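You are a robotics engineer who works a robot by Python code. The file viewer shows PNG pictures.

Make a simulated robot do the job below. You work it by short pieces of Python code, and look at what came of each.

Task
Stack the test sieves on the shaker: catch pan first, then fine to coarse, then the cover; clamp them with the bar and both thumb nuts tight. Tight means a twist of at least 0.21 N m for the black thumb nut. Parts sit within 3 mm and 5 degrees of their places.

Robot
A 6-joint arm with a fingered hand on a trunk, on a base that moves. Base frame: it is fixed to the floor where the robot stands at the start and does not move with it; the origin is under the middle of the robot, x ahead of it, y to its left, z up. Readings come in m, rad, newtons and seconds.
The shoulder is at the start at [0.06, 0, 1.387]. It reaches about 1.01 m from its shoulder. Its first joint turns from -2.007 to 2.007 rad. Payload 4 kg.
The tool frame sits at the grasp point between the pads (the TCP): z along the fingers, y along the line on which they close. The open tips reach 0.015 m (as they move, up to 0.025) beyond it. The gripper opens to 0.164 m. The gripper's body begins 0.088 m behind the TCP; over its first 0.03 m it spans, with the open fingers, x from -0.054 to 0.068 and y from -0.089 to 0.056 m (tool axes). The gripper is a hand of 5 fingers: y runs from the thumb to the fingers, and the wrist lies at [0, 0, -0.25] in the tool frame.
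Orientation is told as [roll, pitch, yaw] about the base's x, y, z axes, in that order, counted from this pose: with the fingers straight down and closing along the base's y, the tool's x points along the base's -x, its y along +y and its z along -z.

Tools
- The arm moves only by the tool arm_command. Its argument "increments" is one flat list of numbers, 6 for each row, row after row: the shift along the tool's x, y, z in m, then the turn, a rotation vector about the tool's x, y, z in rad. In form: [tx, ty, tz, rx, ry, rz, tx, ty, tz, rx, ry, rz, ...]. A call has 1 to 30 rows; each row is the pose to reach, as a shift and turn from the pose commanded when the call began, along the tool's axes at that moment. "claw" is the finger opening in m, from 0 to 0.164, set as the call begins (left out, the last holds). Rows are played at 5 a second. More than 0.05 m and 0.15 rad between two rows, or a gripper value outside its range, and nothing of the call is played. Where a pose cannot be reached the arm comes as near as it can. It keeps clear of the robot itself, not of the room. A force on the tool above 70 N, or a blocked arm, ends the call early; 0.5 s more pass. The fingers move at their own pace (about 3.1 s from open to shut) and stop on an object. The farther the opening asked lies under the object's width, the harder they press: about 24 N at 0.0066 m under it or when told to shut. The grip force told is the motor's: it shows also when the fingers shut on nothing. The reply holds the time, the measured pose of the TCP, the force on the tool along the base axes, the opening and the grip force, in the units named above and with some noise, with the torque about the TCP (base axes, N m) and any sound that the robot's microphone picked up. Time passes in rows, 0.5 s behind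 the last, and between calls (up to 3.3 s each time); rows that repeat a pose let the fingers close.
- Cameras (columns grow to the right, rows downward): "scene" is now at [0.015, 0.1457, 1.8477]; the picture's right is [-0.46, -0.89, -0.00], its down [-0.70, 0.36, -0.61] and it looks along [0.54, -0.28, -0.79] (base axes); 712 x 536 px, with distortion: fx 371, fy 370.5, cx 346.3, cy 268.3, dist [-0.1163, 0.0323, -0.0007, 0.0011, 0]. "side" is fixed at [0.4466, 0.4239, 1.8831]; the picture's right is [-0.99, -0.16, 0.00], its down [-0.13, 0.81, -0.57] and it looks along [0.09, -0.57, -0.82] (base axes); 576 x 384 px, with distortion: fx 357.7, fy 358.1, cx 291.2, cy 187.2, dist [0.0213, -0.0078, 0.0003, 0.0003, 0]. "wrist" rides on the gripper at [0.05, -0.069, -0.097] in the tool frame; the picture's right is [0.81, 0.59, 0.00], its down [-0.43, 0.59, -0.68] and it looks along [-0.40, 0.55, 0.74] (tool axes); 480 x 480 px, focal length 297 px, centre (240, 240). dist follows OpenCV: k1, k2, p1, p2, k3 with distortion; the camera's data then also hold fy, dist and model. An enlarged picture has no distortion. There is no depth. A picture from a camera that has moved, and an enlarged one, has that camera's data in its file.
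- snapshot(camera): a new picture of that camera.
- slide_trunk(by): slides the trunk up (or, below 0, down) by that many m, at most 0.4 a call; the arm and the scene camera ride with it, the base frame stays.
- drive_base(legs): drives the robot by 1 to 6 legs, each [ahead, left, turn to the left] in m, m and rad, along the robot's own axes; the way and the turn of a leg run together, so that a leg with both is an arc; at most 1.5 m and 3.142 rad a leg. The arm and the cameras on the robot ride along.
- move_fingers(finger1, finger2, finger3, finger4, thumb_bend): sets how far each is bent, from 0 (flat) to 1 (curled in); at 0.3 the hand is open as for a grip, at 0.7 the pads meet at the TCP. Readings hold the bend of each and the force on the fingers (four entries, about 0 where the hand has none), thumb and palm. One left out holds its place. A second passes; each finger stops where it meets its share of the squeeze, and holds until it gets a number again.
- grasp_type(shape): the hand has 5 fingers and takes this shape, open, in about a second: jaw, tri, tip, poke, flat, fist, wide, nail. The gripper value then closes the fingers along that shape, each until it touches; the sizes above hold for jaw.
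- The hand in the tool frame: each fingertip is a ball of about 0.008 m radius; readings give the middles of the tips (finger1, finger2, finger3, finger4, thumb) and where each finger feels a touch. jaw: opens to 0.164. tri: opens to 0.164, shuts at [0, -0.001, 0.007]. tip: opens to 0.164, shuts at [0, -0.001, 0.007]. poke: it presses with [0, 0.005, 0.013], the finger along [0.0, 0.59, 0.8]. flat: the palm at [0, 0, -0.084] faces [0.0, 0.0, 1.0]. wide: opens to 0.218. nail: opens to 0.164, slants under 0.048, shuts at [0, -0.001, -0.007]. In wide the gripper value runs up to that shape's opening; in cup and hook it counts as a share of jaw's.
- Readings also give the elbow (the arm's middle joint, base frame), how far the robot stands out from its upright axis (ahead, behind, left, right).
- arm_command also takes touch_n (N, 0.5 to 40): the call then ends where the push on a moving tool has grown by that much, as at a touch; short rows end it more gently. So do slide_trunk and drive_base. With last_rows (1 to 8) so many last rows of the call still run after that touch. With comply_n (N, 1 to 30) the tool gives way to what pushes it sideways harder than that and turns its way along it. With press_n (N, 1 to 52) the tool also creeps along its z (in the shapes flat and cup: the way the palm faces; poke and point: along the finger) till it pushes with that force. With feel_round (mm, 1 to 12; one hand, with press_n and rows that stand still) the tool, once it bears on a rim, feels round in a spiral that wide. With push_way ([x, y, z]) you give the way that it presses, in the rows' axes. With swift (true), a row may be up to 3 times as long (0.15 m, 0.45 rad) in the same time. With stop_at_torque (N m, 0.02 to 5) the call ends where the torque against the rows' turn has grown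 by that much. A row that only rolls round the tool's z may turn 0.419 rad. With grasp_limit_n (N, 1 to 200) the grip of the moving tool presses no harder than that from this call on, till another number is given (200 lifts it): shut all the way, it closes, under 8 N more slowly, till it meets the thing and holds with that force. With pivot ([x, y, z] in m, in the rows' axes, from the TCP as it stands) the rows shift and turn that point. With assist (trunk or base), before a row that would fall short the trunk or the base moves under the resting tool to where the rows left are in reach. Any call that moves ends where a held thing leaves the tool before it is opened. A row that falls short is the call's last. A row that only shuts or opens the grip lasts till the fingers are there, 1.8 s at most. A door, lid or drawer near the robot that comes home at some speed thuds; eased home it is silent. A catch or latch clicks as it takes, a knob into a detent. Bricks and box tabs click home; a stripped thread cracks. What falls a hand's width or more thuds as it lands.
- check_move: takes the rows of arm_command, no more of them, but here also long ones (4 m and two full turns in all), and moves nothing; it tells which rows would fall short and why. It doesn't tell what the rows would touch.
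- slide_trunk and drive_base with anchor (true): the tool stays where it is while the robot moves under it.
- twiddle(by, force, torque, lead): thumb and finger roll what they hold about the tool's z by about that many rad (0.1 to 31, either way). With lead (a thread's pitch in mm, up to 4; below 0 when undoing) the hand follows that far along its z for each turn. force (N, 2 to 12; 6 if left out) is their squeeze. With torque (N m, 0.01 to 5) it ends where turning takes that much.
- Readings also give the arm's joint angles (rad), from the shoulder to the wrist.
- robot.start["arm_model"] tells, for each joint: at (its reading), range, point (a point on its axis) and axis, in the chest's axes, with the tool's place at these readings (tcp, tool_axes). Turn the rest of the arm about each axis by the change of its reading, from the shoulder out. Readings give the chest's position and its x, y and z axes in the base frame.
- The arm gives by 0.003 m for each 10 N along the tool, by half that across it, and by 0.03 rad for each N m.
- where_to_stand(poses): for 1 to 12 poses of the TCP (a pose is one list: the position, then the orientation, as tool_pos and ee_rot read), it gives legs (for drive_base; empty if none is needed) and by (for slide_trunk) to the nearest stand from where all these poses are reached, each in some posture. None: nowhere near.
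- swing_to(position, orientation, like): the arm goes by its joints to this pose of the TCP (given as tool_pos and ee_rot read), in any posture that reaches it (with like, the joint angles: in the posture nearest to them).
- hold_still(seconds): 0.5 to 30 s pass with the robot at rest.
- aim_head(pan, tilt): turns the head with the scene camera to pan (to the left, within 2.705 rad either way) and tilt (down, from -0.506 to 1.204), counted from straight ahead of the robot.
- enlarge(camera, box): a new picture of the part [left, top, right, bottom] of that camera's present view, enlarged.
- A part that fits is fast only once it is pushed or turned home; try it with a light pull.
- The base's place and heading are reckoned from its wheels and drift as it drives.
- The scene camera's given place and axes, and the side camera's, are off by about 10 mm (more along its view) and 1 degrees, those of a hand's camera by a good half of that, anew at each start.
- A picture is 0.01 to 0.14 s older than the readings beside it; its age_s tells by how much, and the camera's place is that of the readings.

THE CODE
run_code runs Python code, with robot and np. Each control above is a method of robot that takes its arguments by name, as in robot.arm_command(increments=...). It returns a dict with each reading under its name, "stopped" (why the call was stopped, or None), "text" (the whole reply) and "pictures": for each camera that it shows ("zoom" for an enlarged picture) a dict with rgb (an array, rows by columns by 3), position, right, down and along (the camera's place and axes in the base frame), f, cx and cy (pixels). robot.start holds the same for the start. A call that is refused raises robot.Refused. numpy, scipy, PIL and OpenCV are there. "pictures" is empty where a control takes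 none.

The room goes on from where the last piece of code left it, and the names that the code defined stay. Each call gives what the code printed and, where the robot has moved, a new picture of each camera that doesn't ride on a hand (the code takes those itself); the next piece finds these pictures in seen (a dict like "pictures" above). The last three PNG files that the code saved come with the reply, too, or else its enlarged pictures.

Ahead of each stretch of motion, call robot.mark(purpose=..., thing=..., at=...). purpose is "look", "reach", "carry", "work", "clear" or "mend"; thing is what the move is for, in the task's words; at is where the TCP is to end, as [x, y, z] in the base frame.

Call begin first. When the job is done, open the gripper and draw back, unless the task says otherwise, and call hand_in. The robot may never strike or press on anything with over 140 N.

Request:
begin()

```text
The code runs in /workdir/runs/start0.
time: 0.0
tool_pos: [0.2078, -0.4234, 1.2791]
ee_rot: [0.0, -0.001, 0.0]
wrist_force: [-0.8, 0.0, 0.2]
ft_torque: [0.02, 0.0, 0.0]
gripper_width: 0.1641
finger_force: 0.1
shape: jaw
bend: [0.3, 0.3, 0.3, 0.3, 0.3]
finger forces: [0.0, 0.0, 0.0, 0.0, 0.0, 0.0]
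fingertips: [[0.0851, -0.0278, 0.0058], [0.0534, 0.0731, 0.0075], [-0.0535, 0.0732, 0.0068], [-0.0841, -0.0273, 0.0071], [0.0004, -0.0906, 0.0072]]
joint angles: [1.236, 0.161, 0.0, 2.021, 0.0, 0.96, -2.805]
elbow: [0.0891, -0.0899, 1.7264]
trunk travel left (down, up): [-0.915, 0.075]
robot x, y, heading: [-0.0007, -0.0008, -0.004]
stands out: [0.308, 0.308, 0.308, 0.523]
chest position: [0.0004, -0.0015, 1.3872]
chest axes: [[1.0, 0.0, -0.0001], [0.0, 1.0, 0.0005], [0.0001, -0.0005, 1.0]]
head pan, tilt: [-0.478, 0.909]
at 0 s; pictures: scene, side
```

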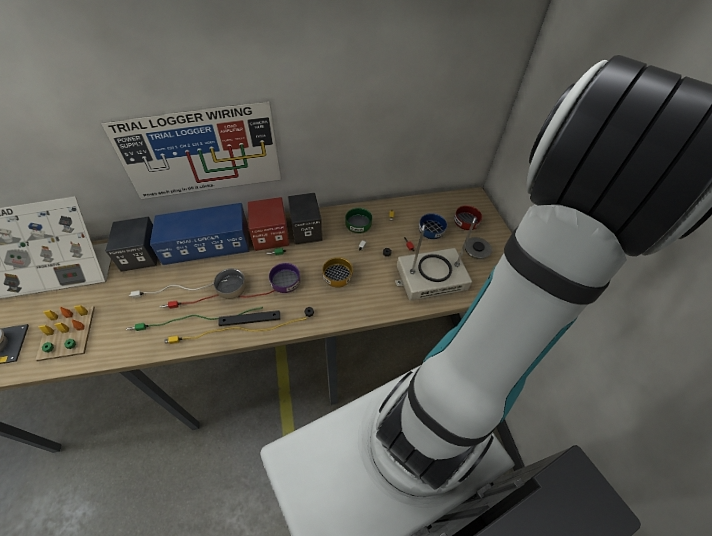

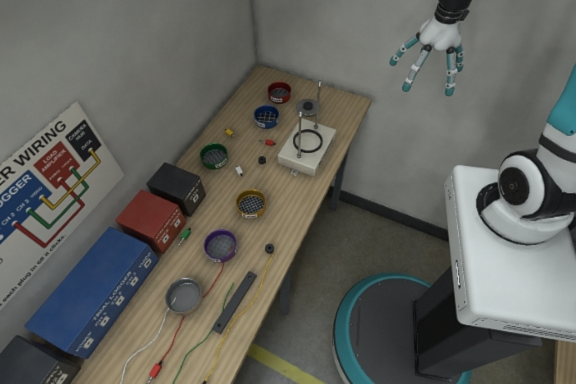

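```python
import numpy as np, cv2, json
from PIL import Image
print(robot.start.keys())
print(robot.start['arm_model'])
for k,v in robot.start['pictures'].items():
    print(k,{a:(b if a!='rgb' else b.shape) for a,b in v.items()})
def save(p,name): Image.fromarray(np.asarray(p['rgb'] if isinstance(p,dict) else p).astype(np.uint8)).save(name)
z=robot.enlarge(camera='scene',box=[380,190,510,310])
print(z['text'])
p=z['pictures']['zoom']; print({a:(b if a!='rgb' else b.shape) for a,b in p.items()})
save(p,'a.png')
z=robot.enlarge(camera='scene',box=[200,230,370,350]); save(z['pictures']['zoom'],'b.png')
z=robot.enlarge(camera='side',box=[230,70,360,190]); save(z['pictures']['zoom'],'c.png')
```

```text
dict_keys(['stopped', 'text', 'time', 'tool_pos', 'ee_rot', 'wrist_force', 'ft_torque', 'gripper_width', 'finger_force', 'shape', 'bend', 'finger forces', 'fingertips', 'joint angles', 'elbow', 'trunk travel left (down, up)', 'robot x, y, heading', 'stands out', 'chest position', 'chest axes', 'head pan, tilt', 'pictures', 'arm_model'])
{'at': [1.23499, 0.15987, 0.0, 2.02092, -0.00035, 0.9608, -2.80544], 'range': [[-1.95477, 1.95477], [-0.31416, 2.70526], [0.0, 0.0], [0.03491, 2.56563], [-2.86234, 2.86234], [-1.41372, 1.41372], [-3.00197, 3.00197]], 'point': [[0.0598, 0.0006, -0.0997], [0.0598, 0.0007, 0.0003], [0.0653, -0.0152, 0.1048], [0.0909, -0.0885, 0.3424], [0.1332, -0.2097, 0.3003], [0.2075, -0.4225, 0.143], [0.2075, -0.4225, 0.073]], 'axis': [[0.0001, -0.0005, -1.0], [0.9441, 0.3296, 0.0], [0.0, 0.0, 0.0], [0.9441, 0.3296, 0.0], [0.2702, -0.7741, -0.5724], [0.9441, 0.3298, -0.0004], [-0.0001, -0.0006, -1.0]], 'slides': [False, False, False, False, False, False, False], 'tcp': [0.2075, -0.4226, -0.107], 'tool_axes': [[-1.0, 0.0001, 0.0001], [0.0001, 1.0, -0.0006], [-0.0001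, -0.0006, -1.0]]}
scene {'position': array([0.015 , 0.1457, 1.8477]), 'right': array([-4.609e-01, -8.874e-01, -4.000e-04]), 'down': array([-0.7007,  0.3642, -0.6136]), 'along': array([ 0.5446, -0.2825, -0.7897]), 'f': 371.0, 'cx': 346.3, 'cy': 268.3, 'fy': 370.5, 'dist': array([-0.1163,  0.0323, -0.0007,  0.0011,  0.    ]), 'model': 'radial', 'age_s': 0.104, 'rgb': (536, 712, 3)}
wrist {'position': array([ 0.1575, -0.4924,  1.3746]), 'right': array([-0.8081,  0.589 ,  0.0012]), 'down': array([0.4339, 0.5939, 0.6775]), 'along': array([ 0.3983,  0.5481, -0.7355]), 'f': 297.0, 'cx': 240.0, 'cy': 240.0, 'age_s': 0.113, 'rgb': (480, 480, 3)}
side {'position': array([0.4466, 0.4239, 1.8831]), 'right': array([-0.9869, -0.1611,  0.    ]), 'down': array([-0.132 ,  0.8089, -0.5729]), 'along': array([ 0.0923, -0.5654, -0.8196]), 'f': 357.7, 'cx': 291.2, 'cy': 187.2, 'fy': 358.1, 'dist': array([ 0.0213, -0.0078,  0.0003,  0.0003,  0.    ]), 'model': 'radial', 'age_s': 0.109, 'rgb': (384, 576, 3)}
4.37 times; it has an f, cx and cy of its own
{'position': array([0.015 , 0.1457, 1.8477]), 'right': array([-4.609e-01, -8.874e-01, -4.000e-04]), 'down': array([-0.7007,  0.3642, -0.6136]), 'along': array([ 0.5446, -0.2825, -0.7897]), 'f': 1622.1, 'cx': -84.8, 'cy': 351.4, 'age_s': 0.104, 'rgb': (539, 712, 3)}
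at 0 s; pictures: a.png, b.png, c.png
```

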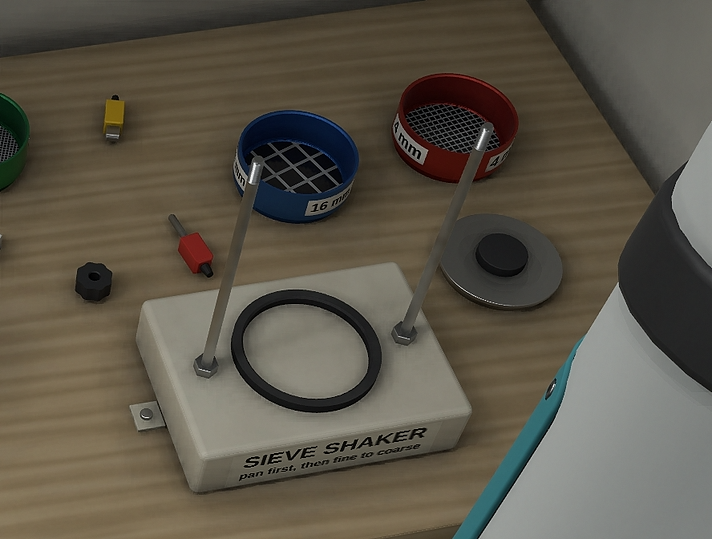

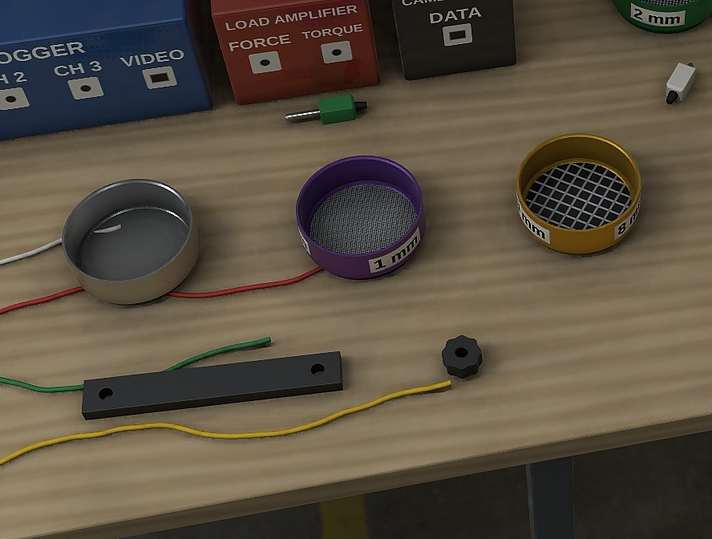

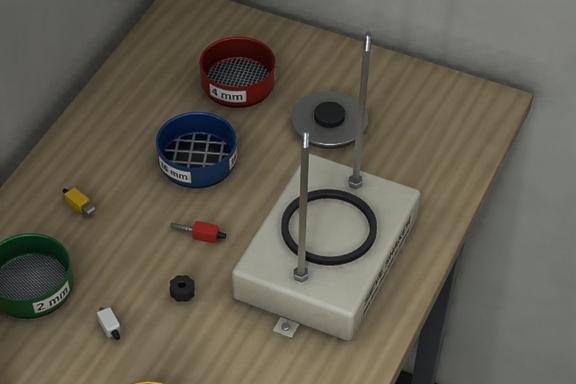

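```python
def zoom(cam,box):
    return robot.enlarge(camera=cam,box=list(box))['pictures']['zoom']
Z={}
Z['s_shaker']=zoom('scene',[385,210,485,305])
Z['d_shaker']=zoom('side',[265,75,355,185])
Z['d_left']=zoom('side',[150,220,290,345])
save(Z['s_shaker'],'a.png');save(Z['d_shaker'],'b.png');save(Z['d_left'],'c.png')
for k,v in Z.items(): print(k,v['f'],v['cx'],v['cy'],v['rgb'].shape)
save(robot.start['pictures']['wrist'],'/workdir/runs/start0/w0.png')
```

```text
s_shaker 2066.3 -145.1 330.5 (539, 712, 3)
d_shaker 1252.3 222.2 391.7 (384, 576, 3)
d_left 1104.2 507.2 -100.7 (384, 576, 3)
at 0 s; pictures: b.png, c.png, w0.png
```

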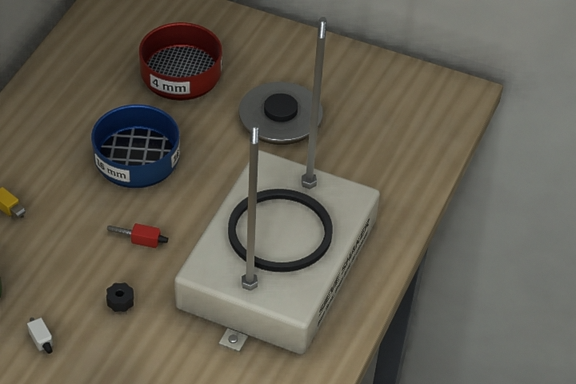

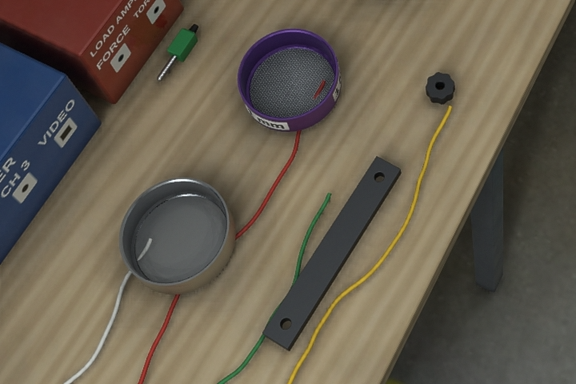

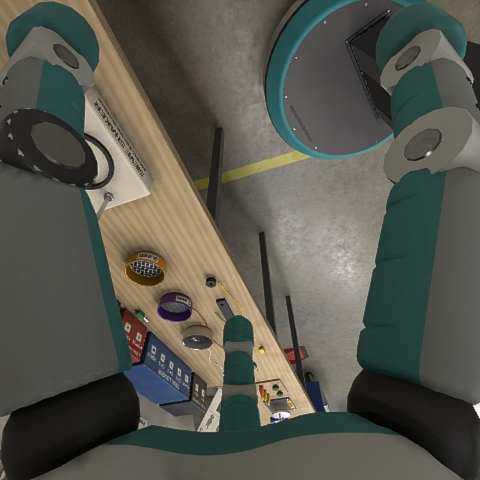

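View /workdir/runs/start0/w0.png

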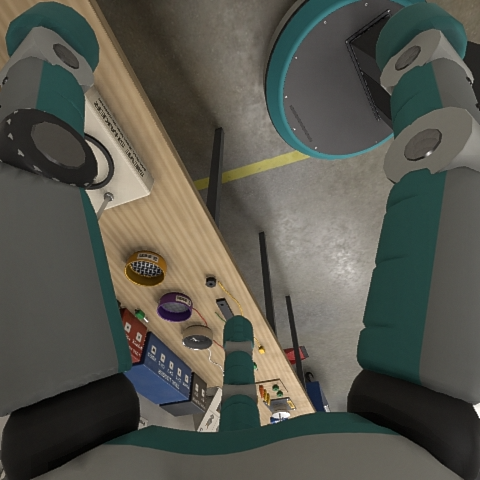

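```python
from scipy.spatial.transform import Rotation as Rot
from scipy.optimize import least_squares
def camR(p):
    R=np.array([p['right'],p['down'],p['along']],float).T
    U,S,Vt=np.linalg.svd(R); return U@Vt
def ray(p,uv):
    u,v=uv
    if 'dist' in p:
        K=np.array([[p['f'],0,p['cx']],[0,p.get('fy',p['f']),p['cy']],[0,0,1]])
        x,y=cv2.undistortPoints(np.array([[[u,v]]],float),K,np.array(p['dist'],float))[0,0]
    else: x,y=(u-p['cx'])/p['f'],(v-p['cy'])/p['f']
    d=camR(p)@np.array([x,y,1.]); return np.array(p['position'],float),d/np.linalg.norm(d)
def proj(p,X):
    X=np.atleast_2d(X); c=(X-p['position'])@camR(p)
    if 'dist' in p:
        K=np.array([[p['f'],0,p['cx']],[0,p.get('fy',p['f']),p['cy']],[0,0,1]])
        return cv2.projectPoints(c,np.zeros(3),np.zeros(3),K,np.array(p['dist'],float))[0][:,0]
    return np.c_[p['f']*c[:,0]/c[:,2]+p['cx'],p['f']*c[:,1]/c[:,2]+p['cy']]
def tri(obs):
    A=np.zeros((3,3));b=np.zeros(3);rs=[ray(p,uv) for p,uv in obs]
    for o,d in rs:
        M=np.eye(3)-np.outer(d,d);A+=M;b+=M@o
    X=np.linalg.solve(A,b)
    return X,[float(np.linalg.norm(np.cross(X-o,d))) for o,d in rs]
def onz(p,uv,z):
    o,d=ray(p,uv); return o+d*(z-o[2])/d[2]
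Z['sA']=zoom('scene',[380,190,510,310]);Z['sB']=zoom('scene',[200,230,370,350]);Z['dA']=zoom('side',[230,70,360,190])
F={'rodL_top':[('sA',(258,159)),('dA',(306,134))],
'rodR_top':[('sA',(487,126)),('dA',(368,35))],
'rodL_base':[('sA',(206,365)),('dA',(301,273))],
'rodR_base':[('sA',(404,333)),('dA',(355,181))],
'ring':[('sA',(306,349)),('dA',(329,225))],
'knob':[('sA',(502,251)),('dA',(329,111))],
'red':[('sA',(458,113)),('dA',(237,62))],
'blue':[('sA',(297,154)),('dA',(196,140))],
'nut2':[('sA',(94,276)),('dA',(182,285))],
'screw':[('sA',(146,414)),('dA',(286,326))],
'pan':[('sB',(128,230)),('d_left',(176,229))],
'purple':[('sB',(360,205)),('d_left',(289,74))],
'nut1':[('sB',(462,352)),('d_left',(440,85))],
'holeL':[('sB',(106,394)),('d_left',(286,324))],
'holeR':[('sB',(318,369)),('d_left',(379,177))],
}
for k,v in F.items():
    X,e=tri([(Z[a],uv) for a,uv in v]); print(k,X.round(4),np.round(e,4))
print(robot.start['text'])
```

```text
rodL_top [ 0.5471 -0.3697  1.1303] [0.0017 0.0017]
rodR_top [ 0.5053 -0.5154  1.132 ] [0.0039 0.0039]
rodL_base [ 0.5467 -0.3669  0.9276] [0.0049 0.0049]
rodR_base [ 0.5057 -0.5123  0.927 ] [0.0057 0.0057]
ring [ 0.5259 -0.4395  0.9279] [0.0056 0.0056]
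knob [ 0.5539 -0.6556  0.8957] [0.0071 0.0071]
red [ 0.6796 -0.7079  0.9131] [0.0065 0.0065]
blue [ 0.7028 -0.5625  0.9122] [0.0065 0.0065]
nut2 [ 0.6779 -0.3563  0.8946] [0.0046 0.0046]
screw [ 0.5566 -0.3289  0.88  ] [0.0051 0.0051]
pan [0.7839 0.159  0.9183] [0.0039 0.0039]
purple [ 0.7288 -0.0055  0.9128] [0.0031 0.0031]
nut1 [ 0.5853 -0.0263  0.8917] [0.0041 0.0041]
holeL [0.673  0.2152 0.8887] [0.0041 0.0041]
holeR [0.6242 0.0721 0.8853] [0.0039 0.0039]
time: 0.0
tool_pos: [0.2078, -0.4234, 1.2791]
ee_rot: [0.0, -0.001, 0.0]
wrist_force: [-0.8, 0.0, 0.2]
ft_torque: [0.02, 0.0, 0.0]
gripper_width: 0.1641
finger_force: 0.1
shape: jaw
bend: [0.3, 0.3, 0.3, 0.3, 0.3]
finger forces: [0.0, 0.0, 0.0, 0.0, 0.0, 0.0]
fingertips: [[0.0851, -0.0278, 0.0058], [0.0534, 0.0731, 0.0075], [-0.0535, 0.0732, 0.0068], [-0.0841, -0.0273, 0.0071], [0.0004, -0.0906, 0.0072]]
joint angles: [1.236, 0.161, 0.0, 2.021, 0.0, 0.96, -2.805]
elbow: [0.0891, -0.0899, 1.7264]
trunk travel left (down, up): [-0.915, 0.075]
robot x, y, heading: [-0.0007, -0.0008, -0.004]
stands out: [0.308, 0.308, 0.308, 0.523]
chest position: [0.0004, -0.0015, 1.3872]
chest axes: [[1.0, 0.0, -0.0001], [0.0, 1.0, 0.0005], [0.0001, -0.0005, 1.0]]
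head pan, tilt: [-0.478, 0.909]
at 0 s; pictures: 008_zoom.png, 009_zoom.png, 010_zoom.png
```

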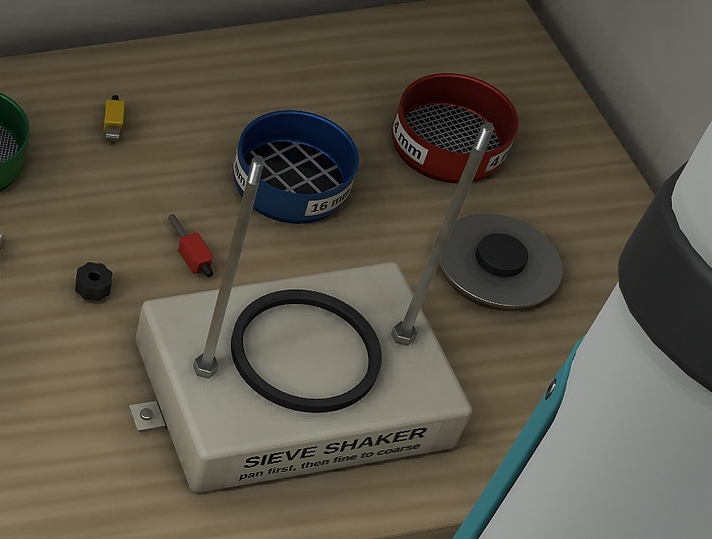

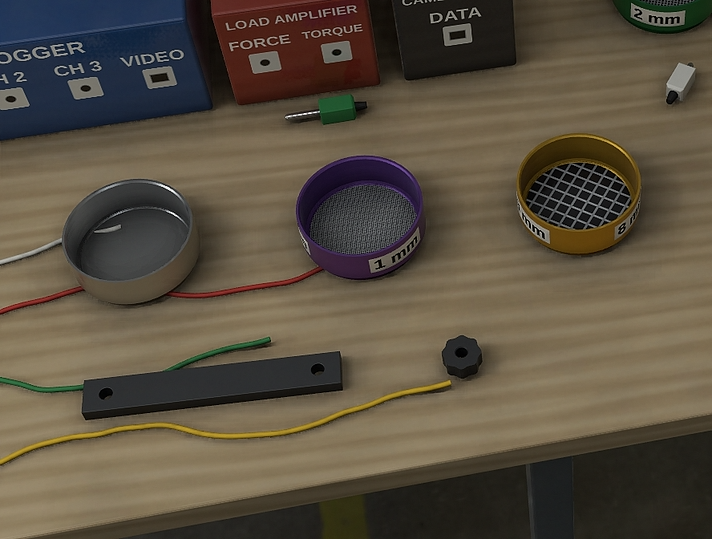

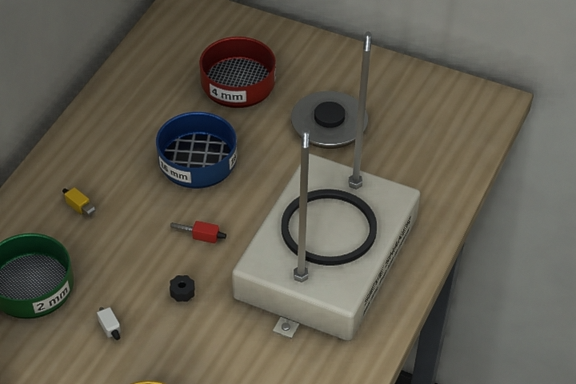

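```python
S0=robot.start['pictures']
def zat(cam,X,half,base=None):
    p=(base or S0)[cam]; uv=proj(p,np.array(X))[0]
    H,W=p['rgb'].shape[:2]
    hx=half; hy=half*H/W
    return zoom(cam,[float(max(0,uv[0]-hx)),float(max(0,uv[1]-hy)),float(min(W,uv[0]+hx)),float(min(H,uv[1]+hy))])
def up(p,s=2): return cv2.resize(np.asarray(p['rgb']),None,fx=s,fy=s,interpolation=cv2.INTER_CUBIC)
a=zat('scene',[0.547,-0.37,1.13],20); b=zat('scene',[0.554,-0.655,0.89],25); c=zat('scene',[0.729,-0.0055,0.9],25); d=zat('scene',[0.526,-0.44,0.93],35)
print([ (x['f'],x['rgb'].shape) for x in (a,b,c,d)])
save(np.vstack([np.hstack([a['rgb'],b['rgb']]),np.hstack([c['rgb'],d['rgb']])]),'a.png')
a=zat('side',[0.547,-0.37,1.13],20); b=zat('side',[0.554,-0.655,0.89],22); c=zat('side',[0.68,-0.708,0.9],22); d=zat('side',[0.526,-0.44,0.93],35)
save(np.vstack([np.hstack([a['rgb'],b['rgb']]),np.hstack([c['rgb'],d['rgb']])]),'b.png')
```

```text
[(5155.9, (539, 712, 3)), (5046.8, (539, 712, 3)), (5155.9, (539, 712, 3)), (3697.1, (539, 712, 3))]
at 0 s; pictures: a.png, b.png
```

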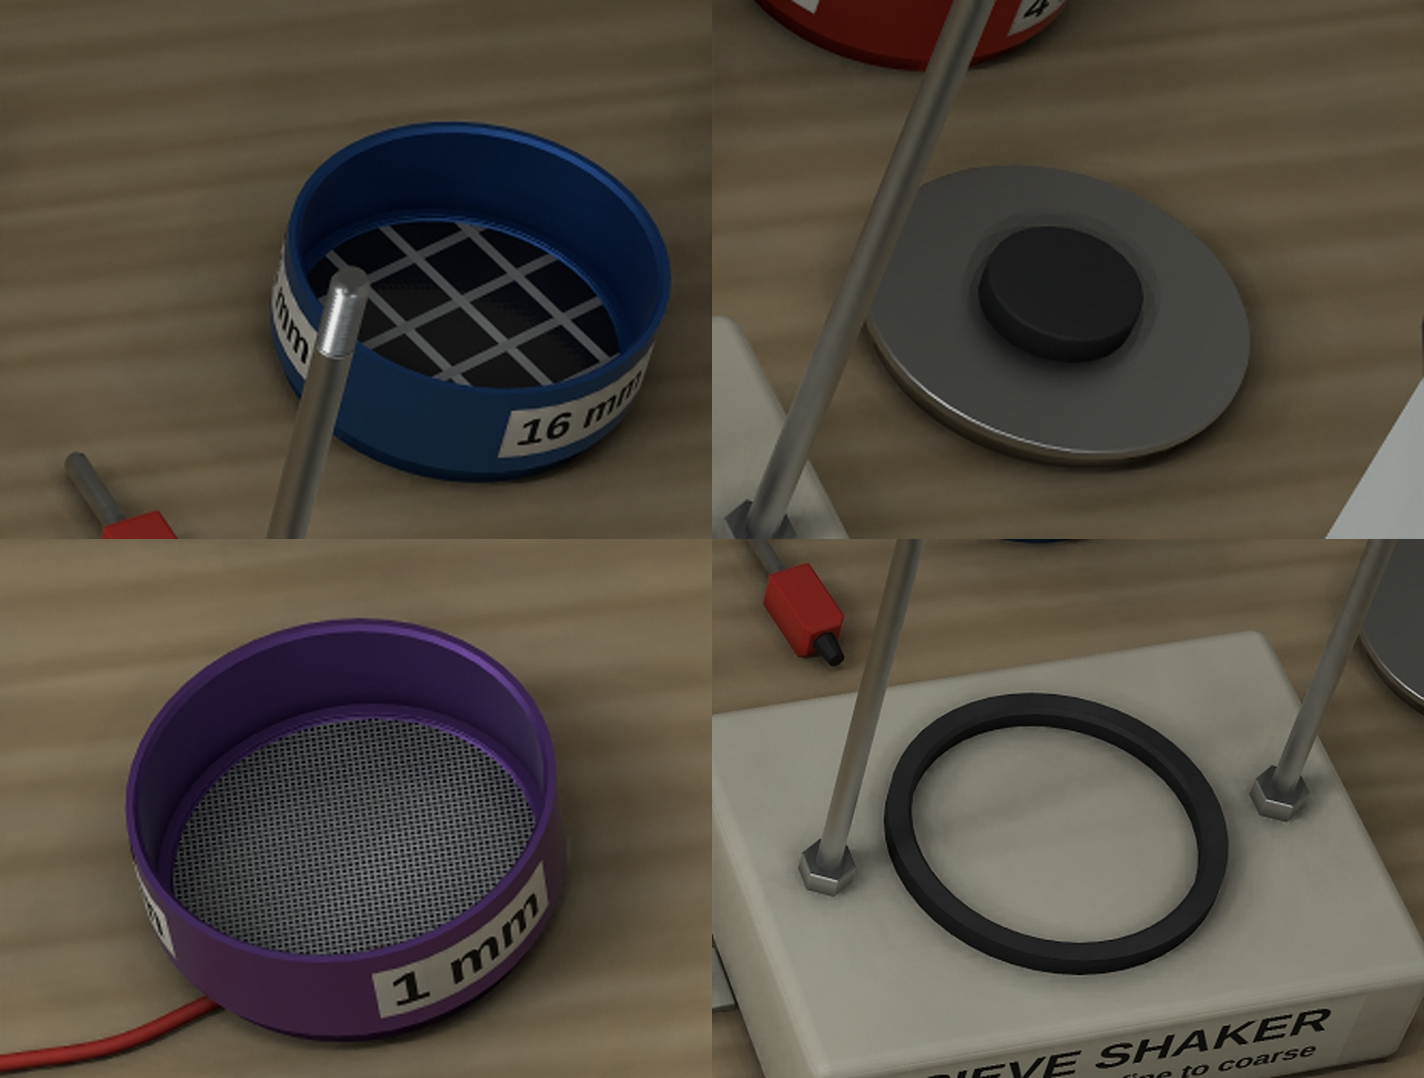

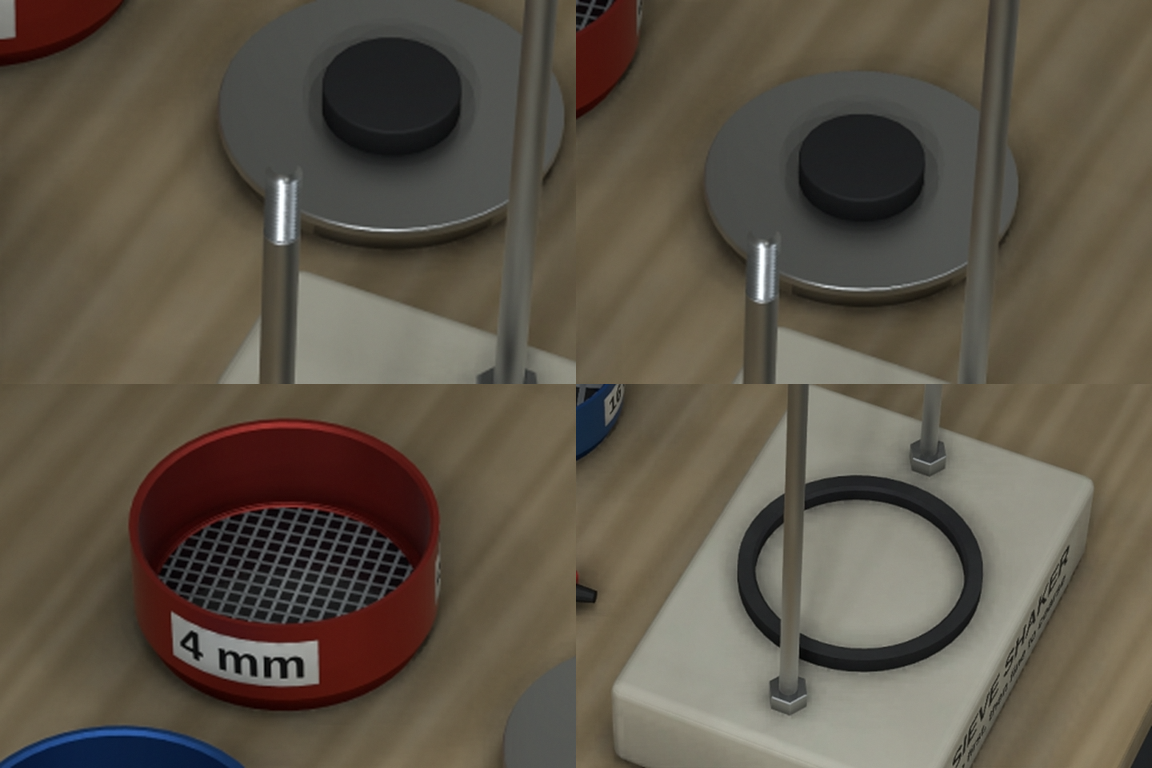

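```python
a=zoom('side',[370,0,500,110]); save(up(a,2),'a.png'); Z['d_hand']=a
sc,sd,wr=S0['scene'],S0['side'],S0['wrist']
for uv in [(373,98),(258,64),(240,370),(300,240)]: print('side table',uv,onz(sd,uv,0.875).round(3))
for uv in [(0,386),(280,339),(455,311),(483,187)]: print('scene table',uv,onz(sc,uv,0.875).round(3))
for uv in [(334,211),(283,313),(345,203),(450,240)]: print('side floor',uv,onz(sd,uv,0.0).round(3))
for uv in [(333,402),(197,428),(58,449)]: print('scene floor',uv,onz(sc,uv,0.0).round(3))
for uv in [(220,129),(262,233),(288,296)]: print('wrist floor',uv,onz(wr,uv,0.0).round(3))
for n,a_,b_ in [('green',(358,216),(213,154)),('yellow',(337,268),(251,202)),('chestFL',(262,452),(459,318))]:
    print(n,tri([(sc,a_),(sd,b_)]))
save(up(sd,2),'b.png'); save(up(sc,2),'c.png')
```

```text
side table (373, 98) [ 0.298 -0.772  0.875]
side table (258, 64) [ 0.817 -0.916  0.875]
side table (240, 370) [0.597 0.304 0.875]
side table (300, 240) [ 0.501 -0.078  0.875]
scene table (0, 386) [0.764 0.884 0.875]
scene table (280, 339) [0.543 0.09  0.875]
scene table (455, 311) [ 0.384 -0.422  0.875]
scene table (483, 187) [ 0.802 -0.894  0.875]
side floor (334, 211) [ 0.371 -0.742  0.   ]
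side floor (283, 313) [ 0.573 -0.09   0.   ]
side floor (345, 203) [ 0.309 -0.811  0.   ]
side floor (450, 240) [-0.31  -0.655  0.   ]
scene floor (333, 402) [ 0.569 -0.066  0.   ]
scene floor (197, 428) [0.749 0.586 0.   ]
scene floor (58, 449) [0.945 1.252 0.   ]
wrist floor (220, 129) [ 0.561 -0.094 -0.   ]
wrist floor (262, 233) [0.758 0.564 0.   ]
wrist floor (288, 296) [0.948 1.216 0.   ]
green (array([ 0.84756234, -0.33426423,  0.91976747]), [0.002019956297643249, 0.0020199562976431964])
yellow (array([ 0.67203909, -0.16258285,  0.91810408]), [0.0015088900401801935, 0.0015088900401803143])
chestFL (array([0.18083069, 0.20642269, 1.23025981]), [0.0036242013919927404, 0.0036242013919928276])
at 0 s; pictures: a.png, b.png, c.png
```

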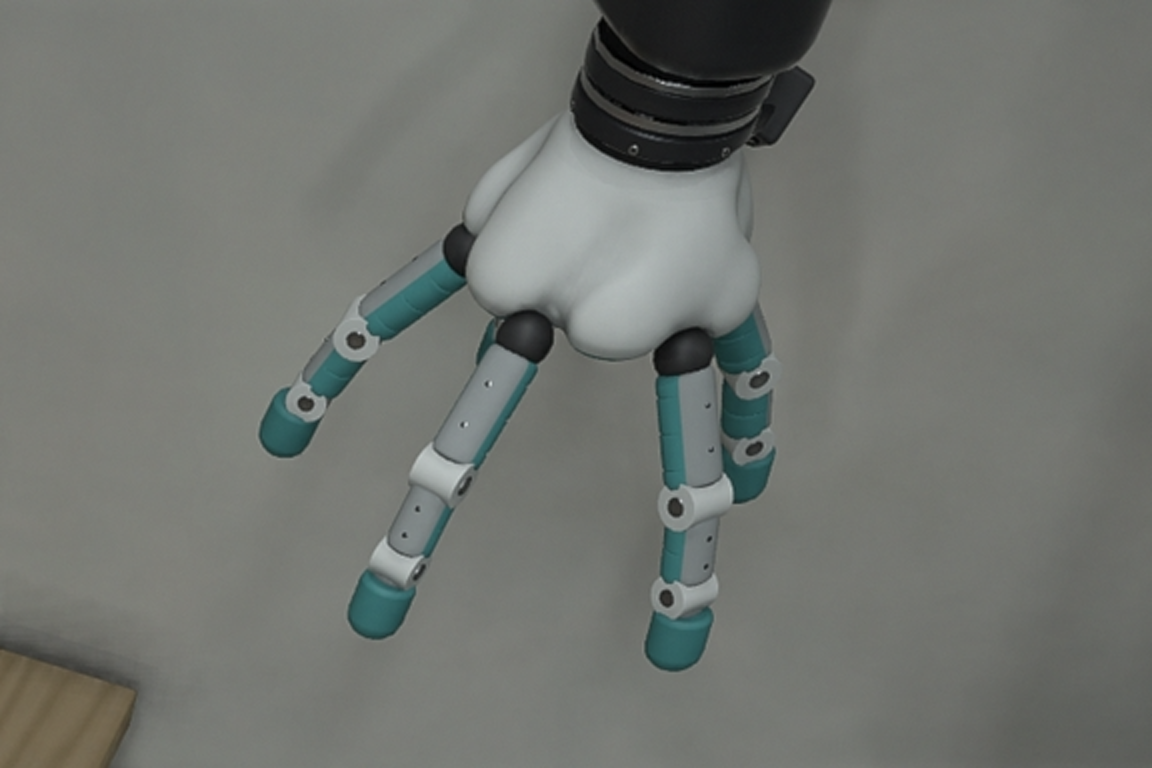

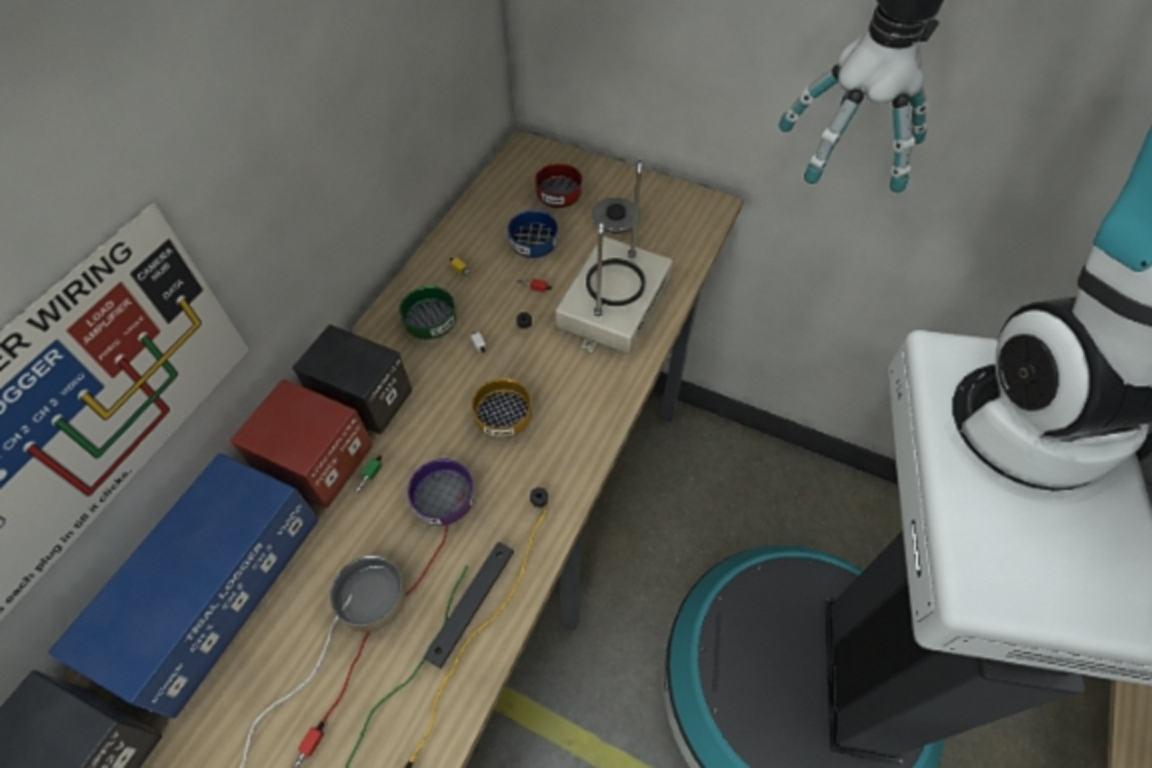

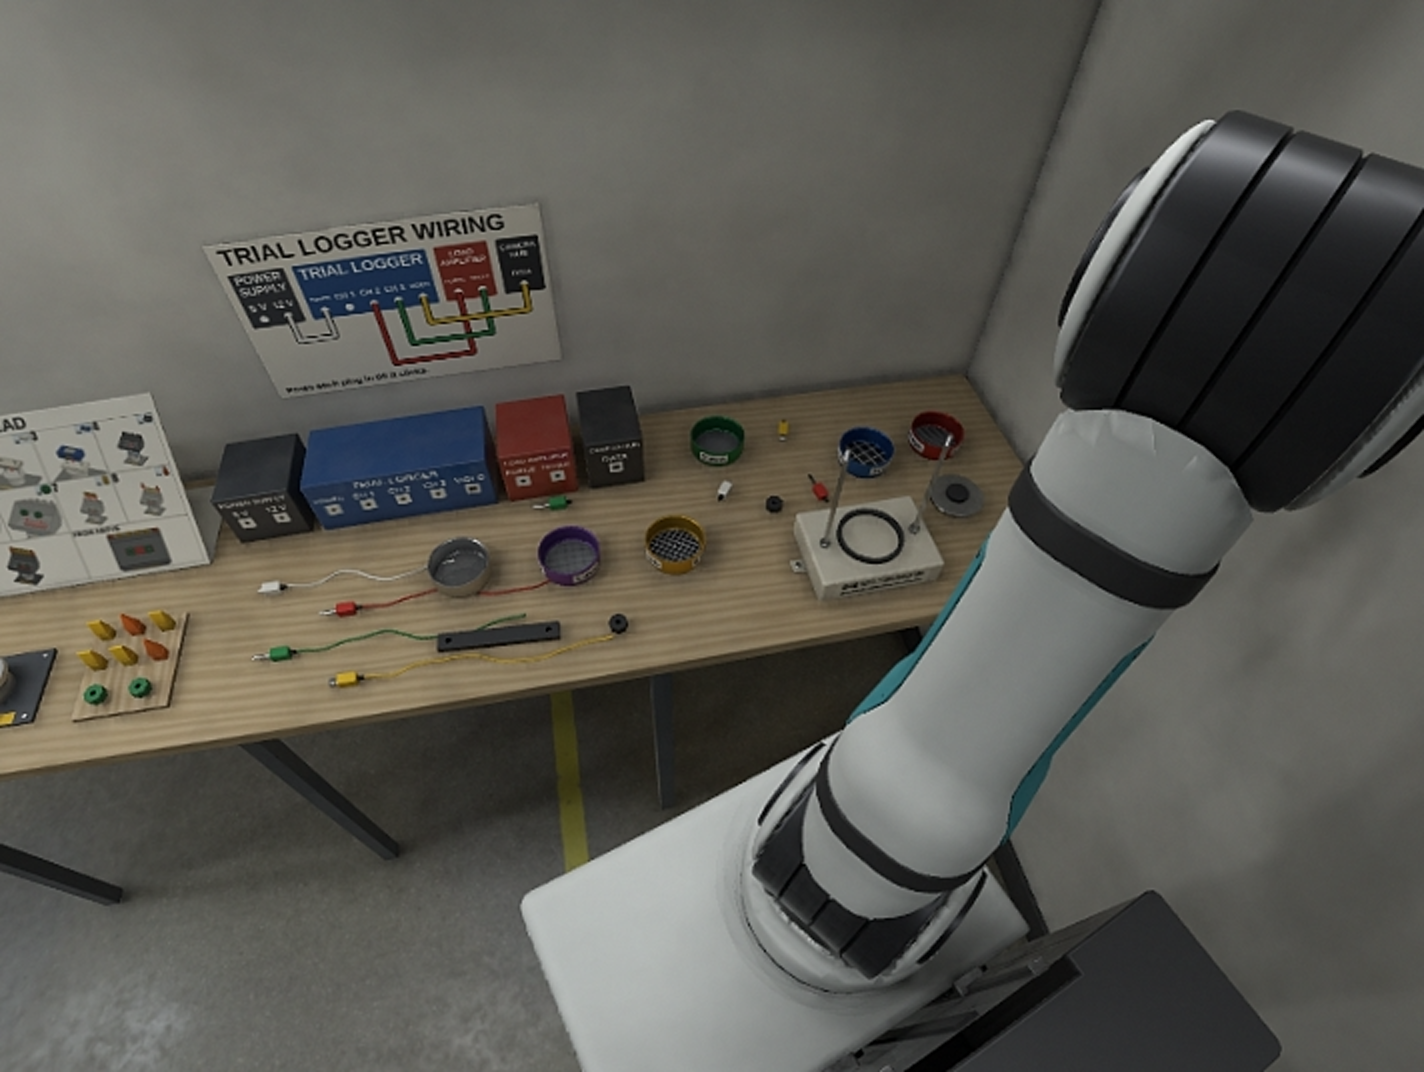

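```python
R0=np.diag([-1.,1,-1])
def Rof(rpy): return Rot.from_euler('xyz',rpy).as_matrix()@R0
def Ryaw(deg): return Rof([0,0,np.radians(deg)])
def rpy_of(R): return Rot.from_matrix(R@R0.T).as_euler('xyz')
class St: pass
st=St(); st.p=np.array([0.2075,-0.4226,1.28]); st.R=Ryaw(0); st.last=robot.start
def rows_for(poses,p0=None,R0_=None):
    p0=st.p if p0 is None else p0; Rc=st.R if R0_ is None else R0_
    out=[]
    for p,R in poses:
        out+=list(Rc.T@(np.array(p)-p0))+list(Rot.from_matrix(Rc.T@R).as_rotvec())
    return [float(x) for x in out]
AM=robot.start['arm_model']
def fk(q):
    T=np.eye(4)
    for i in range(7):
        a=np.array(AM['axis'][i]); 
        if np.linalg.norm(a)<.5: continue
        Ri=Rot.from_rotvec(a/np.linalg.norm(a)*(q[i]-AM['at'][i])).as_matrix(); pt=np.array(AM['point'][i])
        Ti=np.eye(4);Ti[:3,:3]=Ri;Ti[:3,3]=pt-Ri@pt;T=T@Ti
    return T[:3,:3]@np.array(AM['tcp'])+T[:3,3], T[:3,:3]@np.array(AM['tool_axes']).T
def ik(p,R,base,q0=None,zc=1.387):
    Rb=Rot.from_euler('z',base[2]).as_matrix(); pl=Rb.T@(np.array(p)-[base[0],base[1],zc]); Rl=Rb.T@R
    az=np.arctan2(pl[1],pl[0]-0.06); yw=rpy_of(Rl)[2]
    j7=(az-yw-np.pi/2+np.pi)%(2*np.pi)-np.pi
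    q0=np.array([-az,0.7,0,1.6,0,0.85,j7])
    def f(q):
        a,b=fk(q); return np.r_[a-pl,0.2*Rot.from_matrix(b.T@Rl).as_rotvec(),q[2]]
    s=least_squares(f,q0); return s.x.round(2),round(float(np.linalg.norm(s.fun)),4)
B=(0.165,-0.20,-0.27)
tests={'pan':((0.784,0.159,0.9),-70),'panup':((0.784,0.159,1.05),-70),'red':((0.68,-0.708,0.9),-70),'redup':((0.68,-0.708,1.2),-70),'green':((0.848,-0.334,0.9),-70),'shk':((0.526,-0.44,0.95),-70),'shkup':((0.526,-0.44,1.22),-70),'rodR':((0.505,-0.515,1.14),-70),'rodL':((0.547,-0.37,1.2),-70),'bar':((0.65,0.143,0.88),-106),'nut1':((0.585,-0.026,0.885),-70),'cover':((0.554,-0.655,0.89),-70)}
Rb=Rot.from_euler('z',B[2]).as_matrix()
for k,(p,y) in tests.items():
    print(k,ik(p,Ryaw(y),B))
    pl=Rb.T@(np.array(p)-[B[0],B[1],0]); Rl=Rb.T@Ryaw(y)
    r=robot.check_move(increments=rows_for([(np.array([0.42,-0.15,1.29]),Ryaw(-55)),(np.array([pl[0],pl[1],max(1.2,pl[2])]),Rl),(pl,Rl)])); print('   ',r['text'])
```

```text
pan (array([-0.86,  1.42,  0.  ,  0.91,  0.  ,  0.81,  0.24]), 0.0)
    every row is in reach
fingertips at the last pose, as now bent (base frame): [[0.429, 0.563, 0.893], [0.53, 0.596, 0.892], [0.591, 0.51, 0.892], [0.527, 0.425, 0.893], [0.428, 0.458, 0.893]]
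panup (array([-0.86,  1.09, -0.  ,  1.14,  0.  ,  0.91,  0.24]), 0.0)
    every row is in reach
fingertips at the last pose, as now bent (base frame): [[0.429, 0.563, 1.043], [0.53, 0.596, 1.042], [0.591, 0.51, 1.042], [0.528, 0.425, 1.043], [0.428, 0.458, 1.043]]
red (array([ 0.55,  1.42,  0.  ,  0.92,  0.  ,  0.8 , -1.17]), 0.0)
    every row is in reach
fingertips at the last pose, as now bent (base frame): [[0.56, -0.3, 0.893], [0.661, -0.267, 0.893], [0.722, -0.354, 0.893], [0.658, -0.438, 0.893], [0.559, -0.405, 0.893]]
redup (array([ 0.55,  0.85, -0.  ,  1.17,  0.  ,  1.12, -1.17]), 0.0)
    every row is in reach
fingertips at the last pose, as now bent (base frame): [[0.56, -0.3, 1.193], [0.661, -0.267, 1.193], [0.722, -0.354, 1.193], [0.658, -0.438, 1.193], [0.559, -0.405, 1.193]]
green (array([-0.08,  1.31, -0.  ,  1.14,  0.  ,  0.68, -0.54]), 0.0)
    every row is in reach
fingertips at the last pose, as now bent (base frame): [[0.622, 0.105, 0.893], [0.723, 0.138, 0.892], [0.784, 0.051, 0.892], [0.721, -0.033, 0.893], [0.621, 0.0, 0.893]]
shk (array([ 0.37,  0.83, -0.  ,  2.18,  0.  ,  0.13, -0.99]), 0.0)
    every row is in reach
fingertips at the last pose, as now bent (base frame): [[0.34, -0.083, 0.943], [0.441, -0.05, 0.943], [0.502, -0.137, 0.943], [0.439, -0.221, 0.943], [0.339, -0.188, 0.943]]
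shkup (array([ 0.37,  0.09,  0.  ,  2.29,  0.  ,  0.76, -0.99]), 0.0)
    every row is in reach
fingertips at the last pose, as now bent (base frame): [[0.34, -0.083, 1.213], [0.441, -0.05, 1.213], [0.502, -0.137, 1.213], [0.439, -0.221, 1.213], [0.339, -0.188, 1.213]]
rodR (array([ 0.55,  0.35,  0.  ,  2.21,  0.  ,  0.58, -1.16]), 0.0)
    every row is in reach
fingertips at the last pose, as now bent (base frame): [[0.34, -0.161, 1.133], [0.441, -0.128, 1.133], [0.502, -0.214, 1.133], [0.438, -0.299, 1.133], [0.339, -0.266, 1.133]]
rodL (array([ 0.18,  0.09, -0.  ,  2.36,  0.  ,  0.7 , -0.79]), 0.0)
    every row is in reach
fingertips at the last pose, as now bent (base frame): [[0.342, -0.01, 1.193], [0.442, 0.023, 1.193], [0.504, -0.063, 1.193], [0.44, -0.148, 1.193], [0.34, -0.115, 1.193]]
bar (array([-0.97,  1.21,  0.  ,  1.47,  0.  ,  0.46,  0.98]), 0.0)
    every row is in reach
fingertips at the last pose, as now bent (base frame): [[0.349, 0.544, 0.873], [0.45, 0.511, 0.873], [0.449, 0.405, 0.873], [0.347, 0.374, 0.873], [0.286, 0.46, 0.873]]
nut1 (array([-0.75,  1.04, -0.  ,  1.99,  0.  ,  0.11,  0.13]), 0.0)
    every row is in reach
fingertips at the last pose, as now bent (base frame): [[0.286, 0.332, 0.878], [0.387, 0.364, 0.878], [0.449, 0.278, 0.878], [0.385, 0.193, 0.878], [0.285, 0.227, 0.878]]
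cover (array([ 0.66,  1.17,  0.  ,  1.52,  0.  ,  0.45, -1.27]), 0.0)
    every row is in reach
fingertips at the last pose, as now bent (base frame): [[0.424, -0.283, 0.883], [0.525, -0.25, 0.883], [0.587, -0.336, 0.883], [0.523, -0.421, 0.883], [0.423, -0.388, 0.883]]
at 0 s; pictures: scene, side
```

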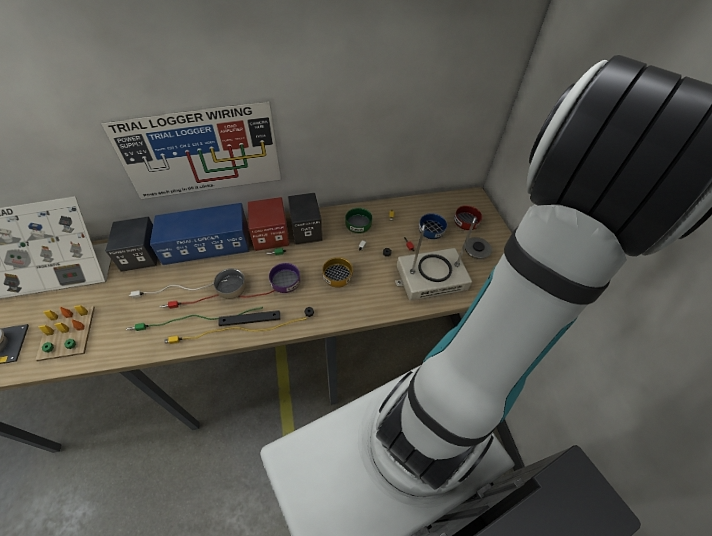

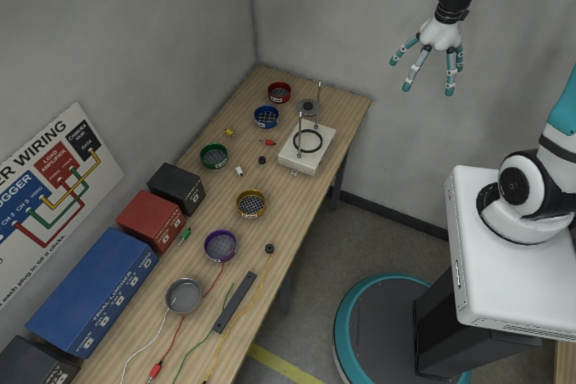

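```python
OBJ={'pan':[0.784,0.159,0.9],'purple':[0.729,-0.0055,0.9],'yellow':[0.672,-0.163,0.9],'green':[0.848,-0.334,0.9],'blue':[0.703,-0.5625,0.9],'red':[0.68,-0.708,0.9],'cover':[0.554,-0.655,0.89],'ring':[0.526,-0.44,0.927],'nut1':[0.585,-0.026,0.885],'nut2':[0.678,-0.356,0.885],'bar':[0.649,0.144,0.885],'rodL':[0.547,-0.37,1.12],'rodR':[0.505,-0.515,1.12]}
V0={}
for k,X in OBJ.items():
    for cam in ['scene','side']:
        half={'bar':42,'ring':36}.get(k,26)
        V0[cam,k]=zat(cam,X,half)
def mosaic(ims,nc,sz=None):
    ims=[np.asarray(i['rgb'] if isinstance(i,dict) else i) for i in ims]
    if sz: ims=[cv2.resize(i,sz,interpolation=cv2.INTER_AREA) for i in ims]
    h=max(i.shape[0] for i in ims);w=max(i.shape[1] for i in ims)
    nr=(len(ims)+nc-1)//nc; M=np.zeros((nr*h,nc*w,3),np.uint8)
    for n,i in enumerate(ims): M[n//nc*h:n//nc*h+i.shape[0],n%nc*w:n%nc*w+i.shape[1]]=i
    return M
save(mosaic([V0['scene',k] for k in ['pan','bar','nut1','nut2']],2),'a.png')
save(mosaic([V0['side',k] for k in ['pan','bar','nut1','nut2','green','yellow']],3),'b.png')
save(mosaic([V0['scene',k] for k in ['green','yellow','rodR','red']],2),'c.png')
```

```text
at 0 s; pictures: a.png, b.png, c.png
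```

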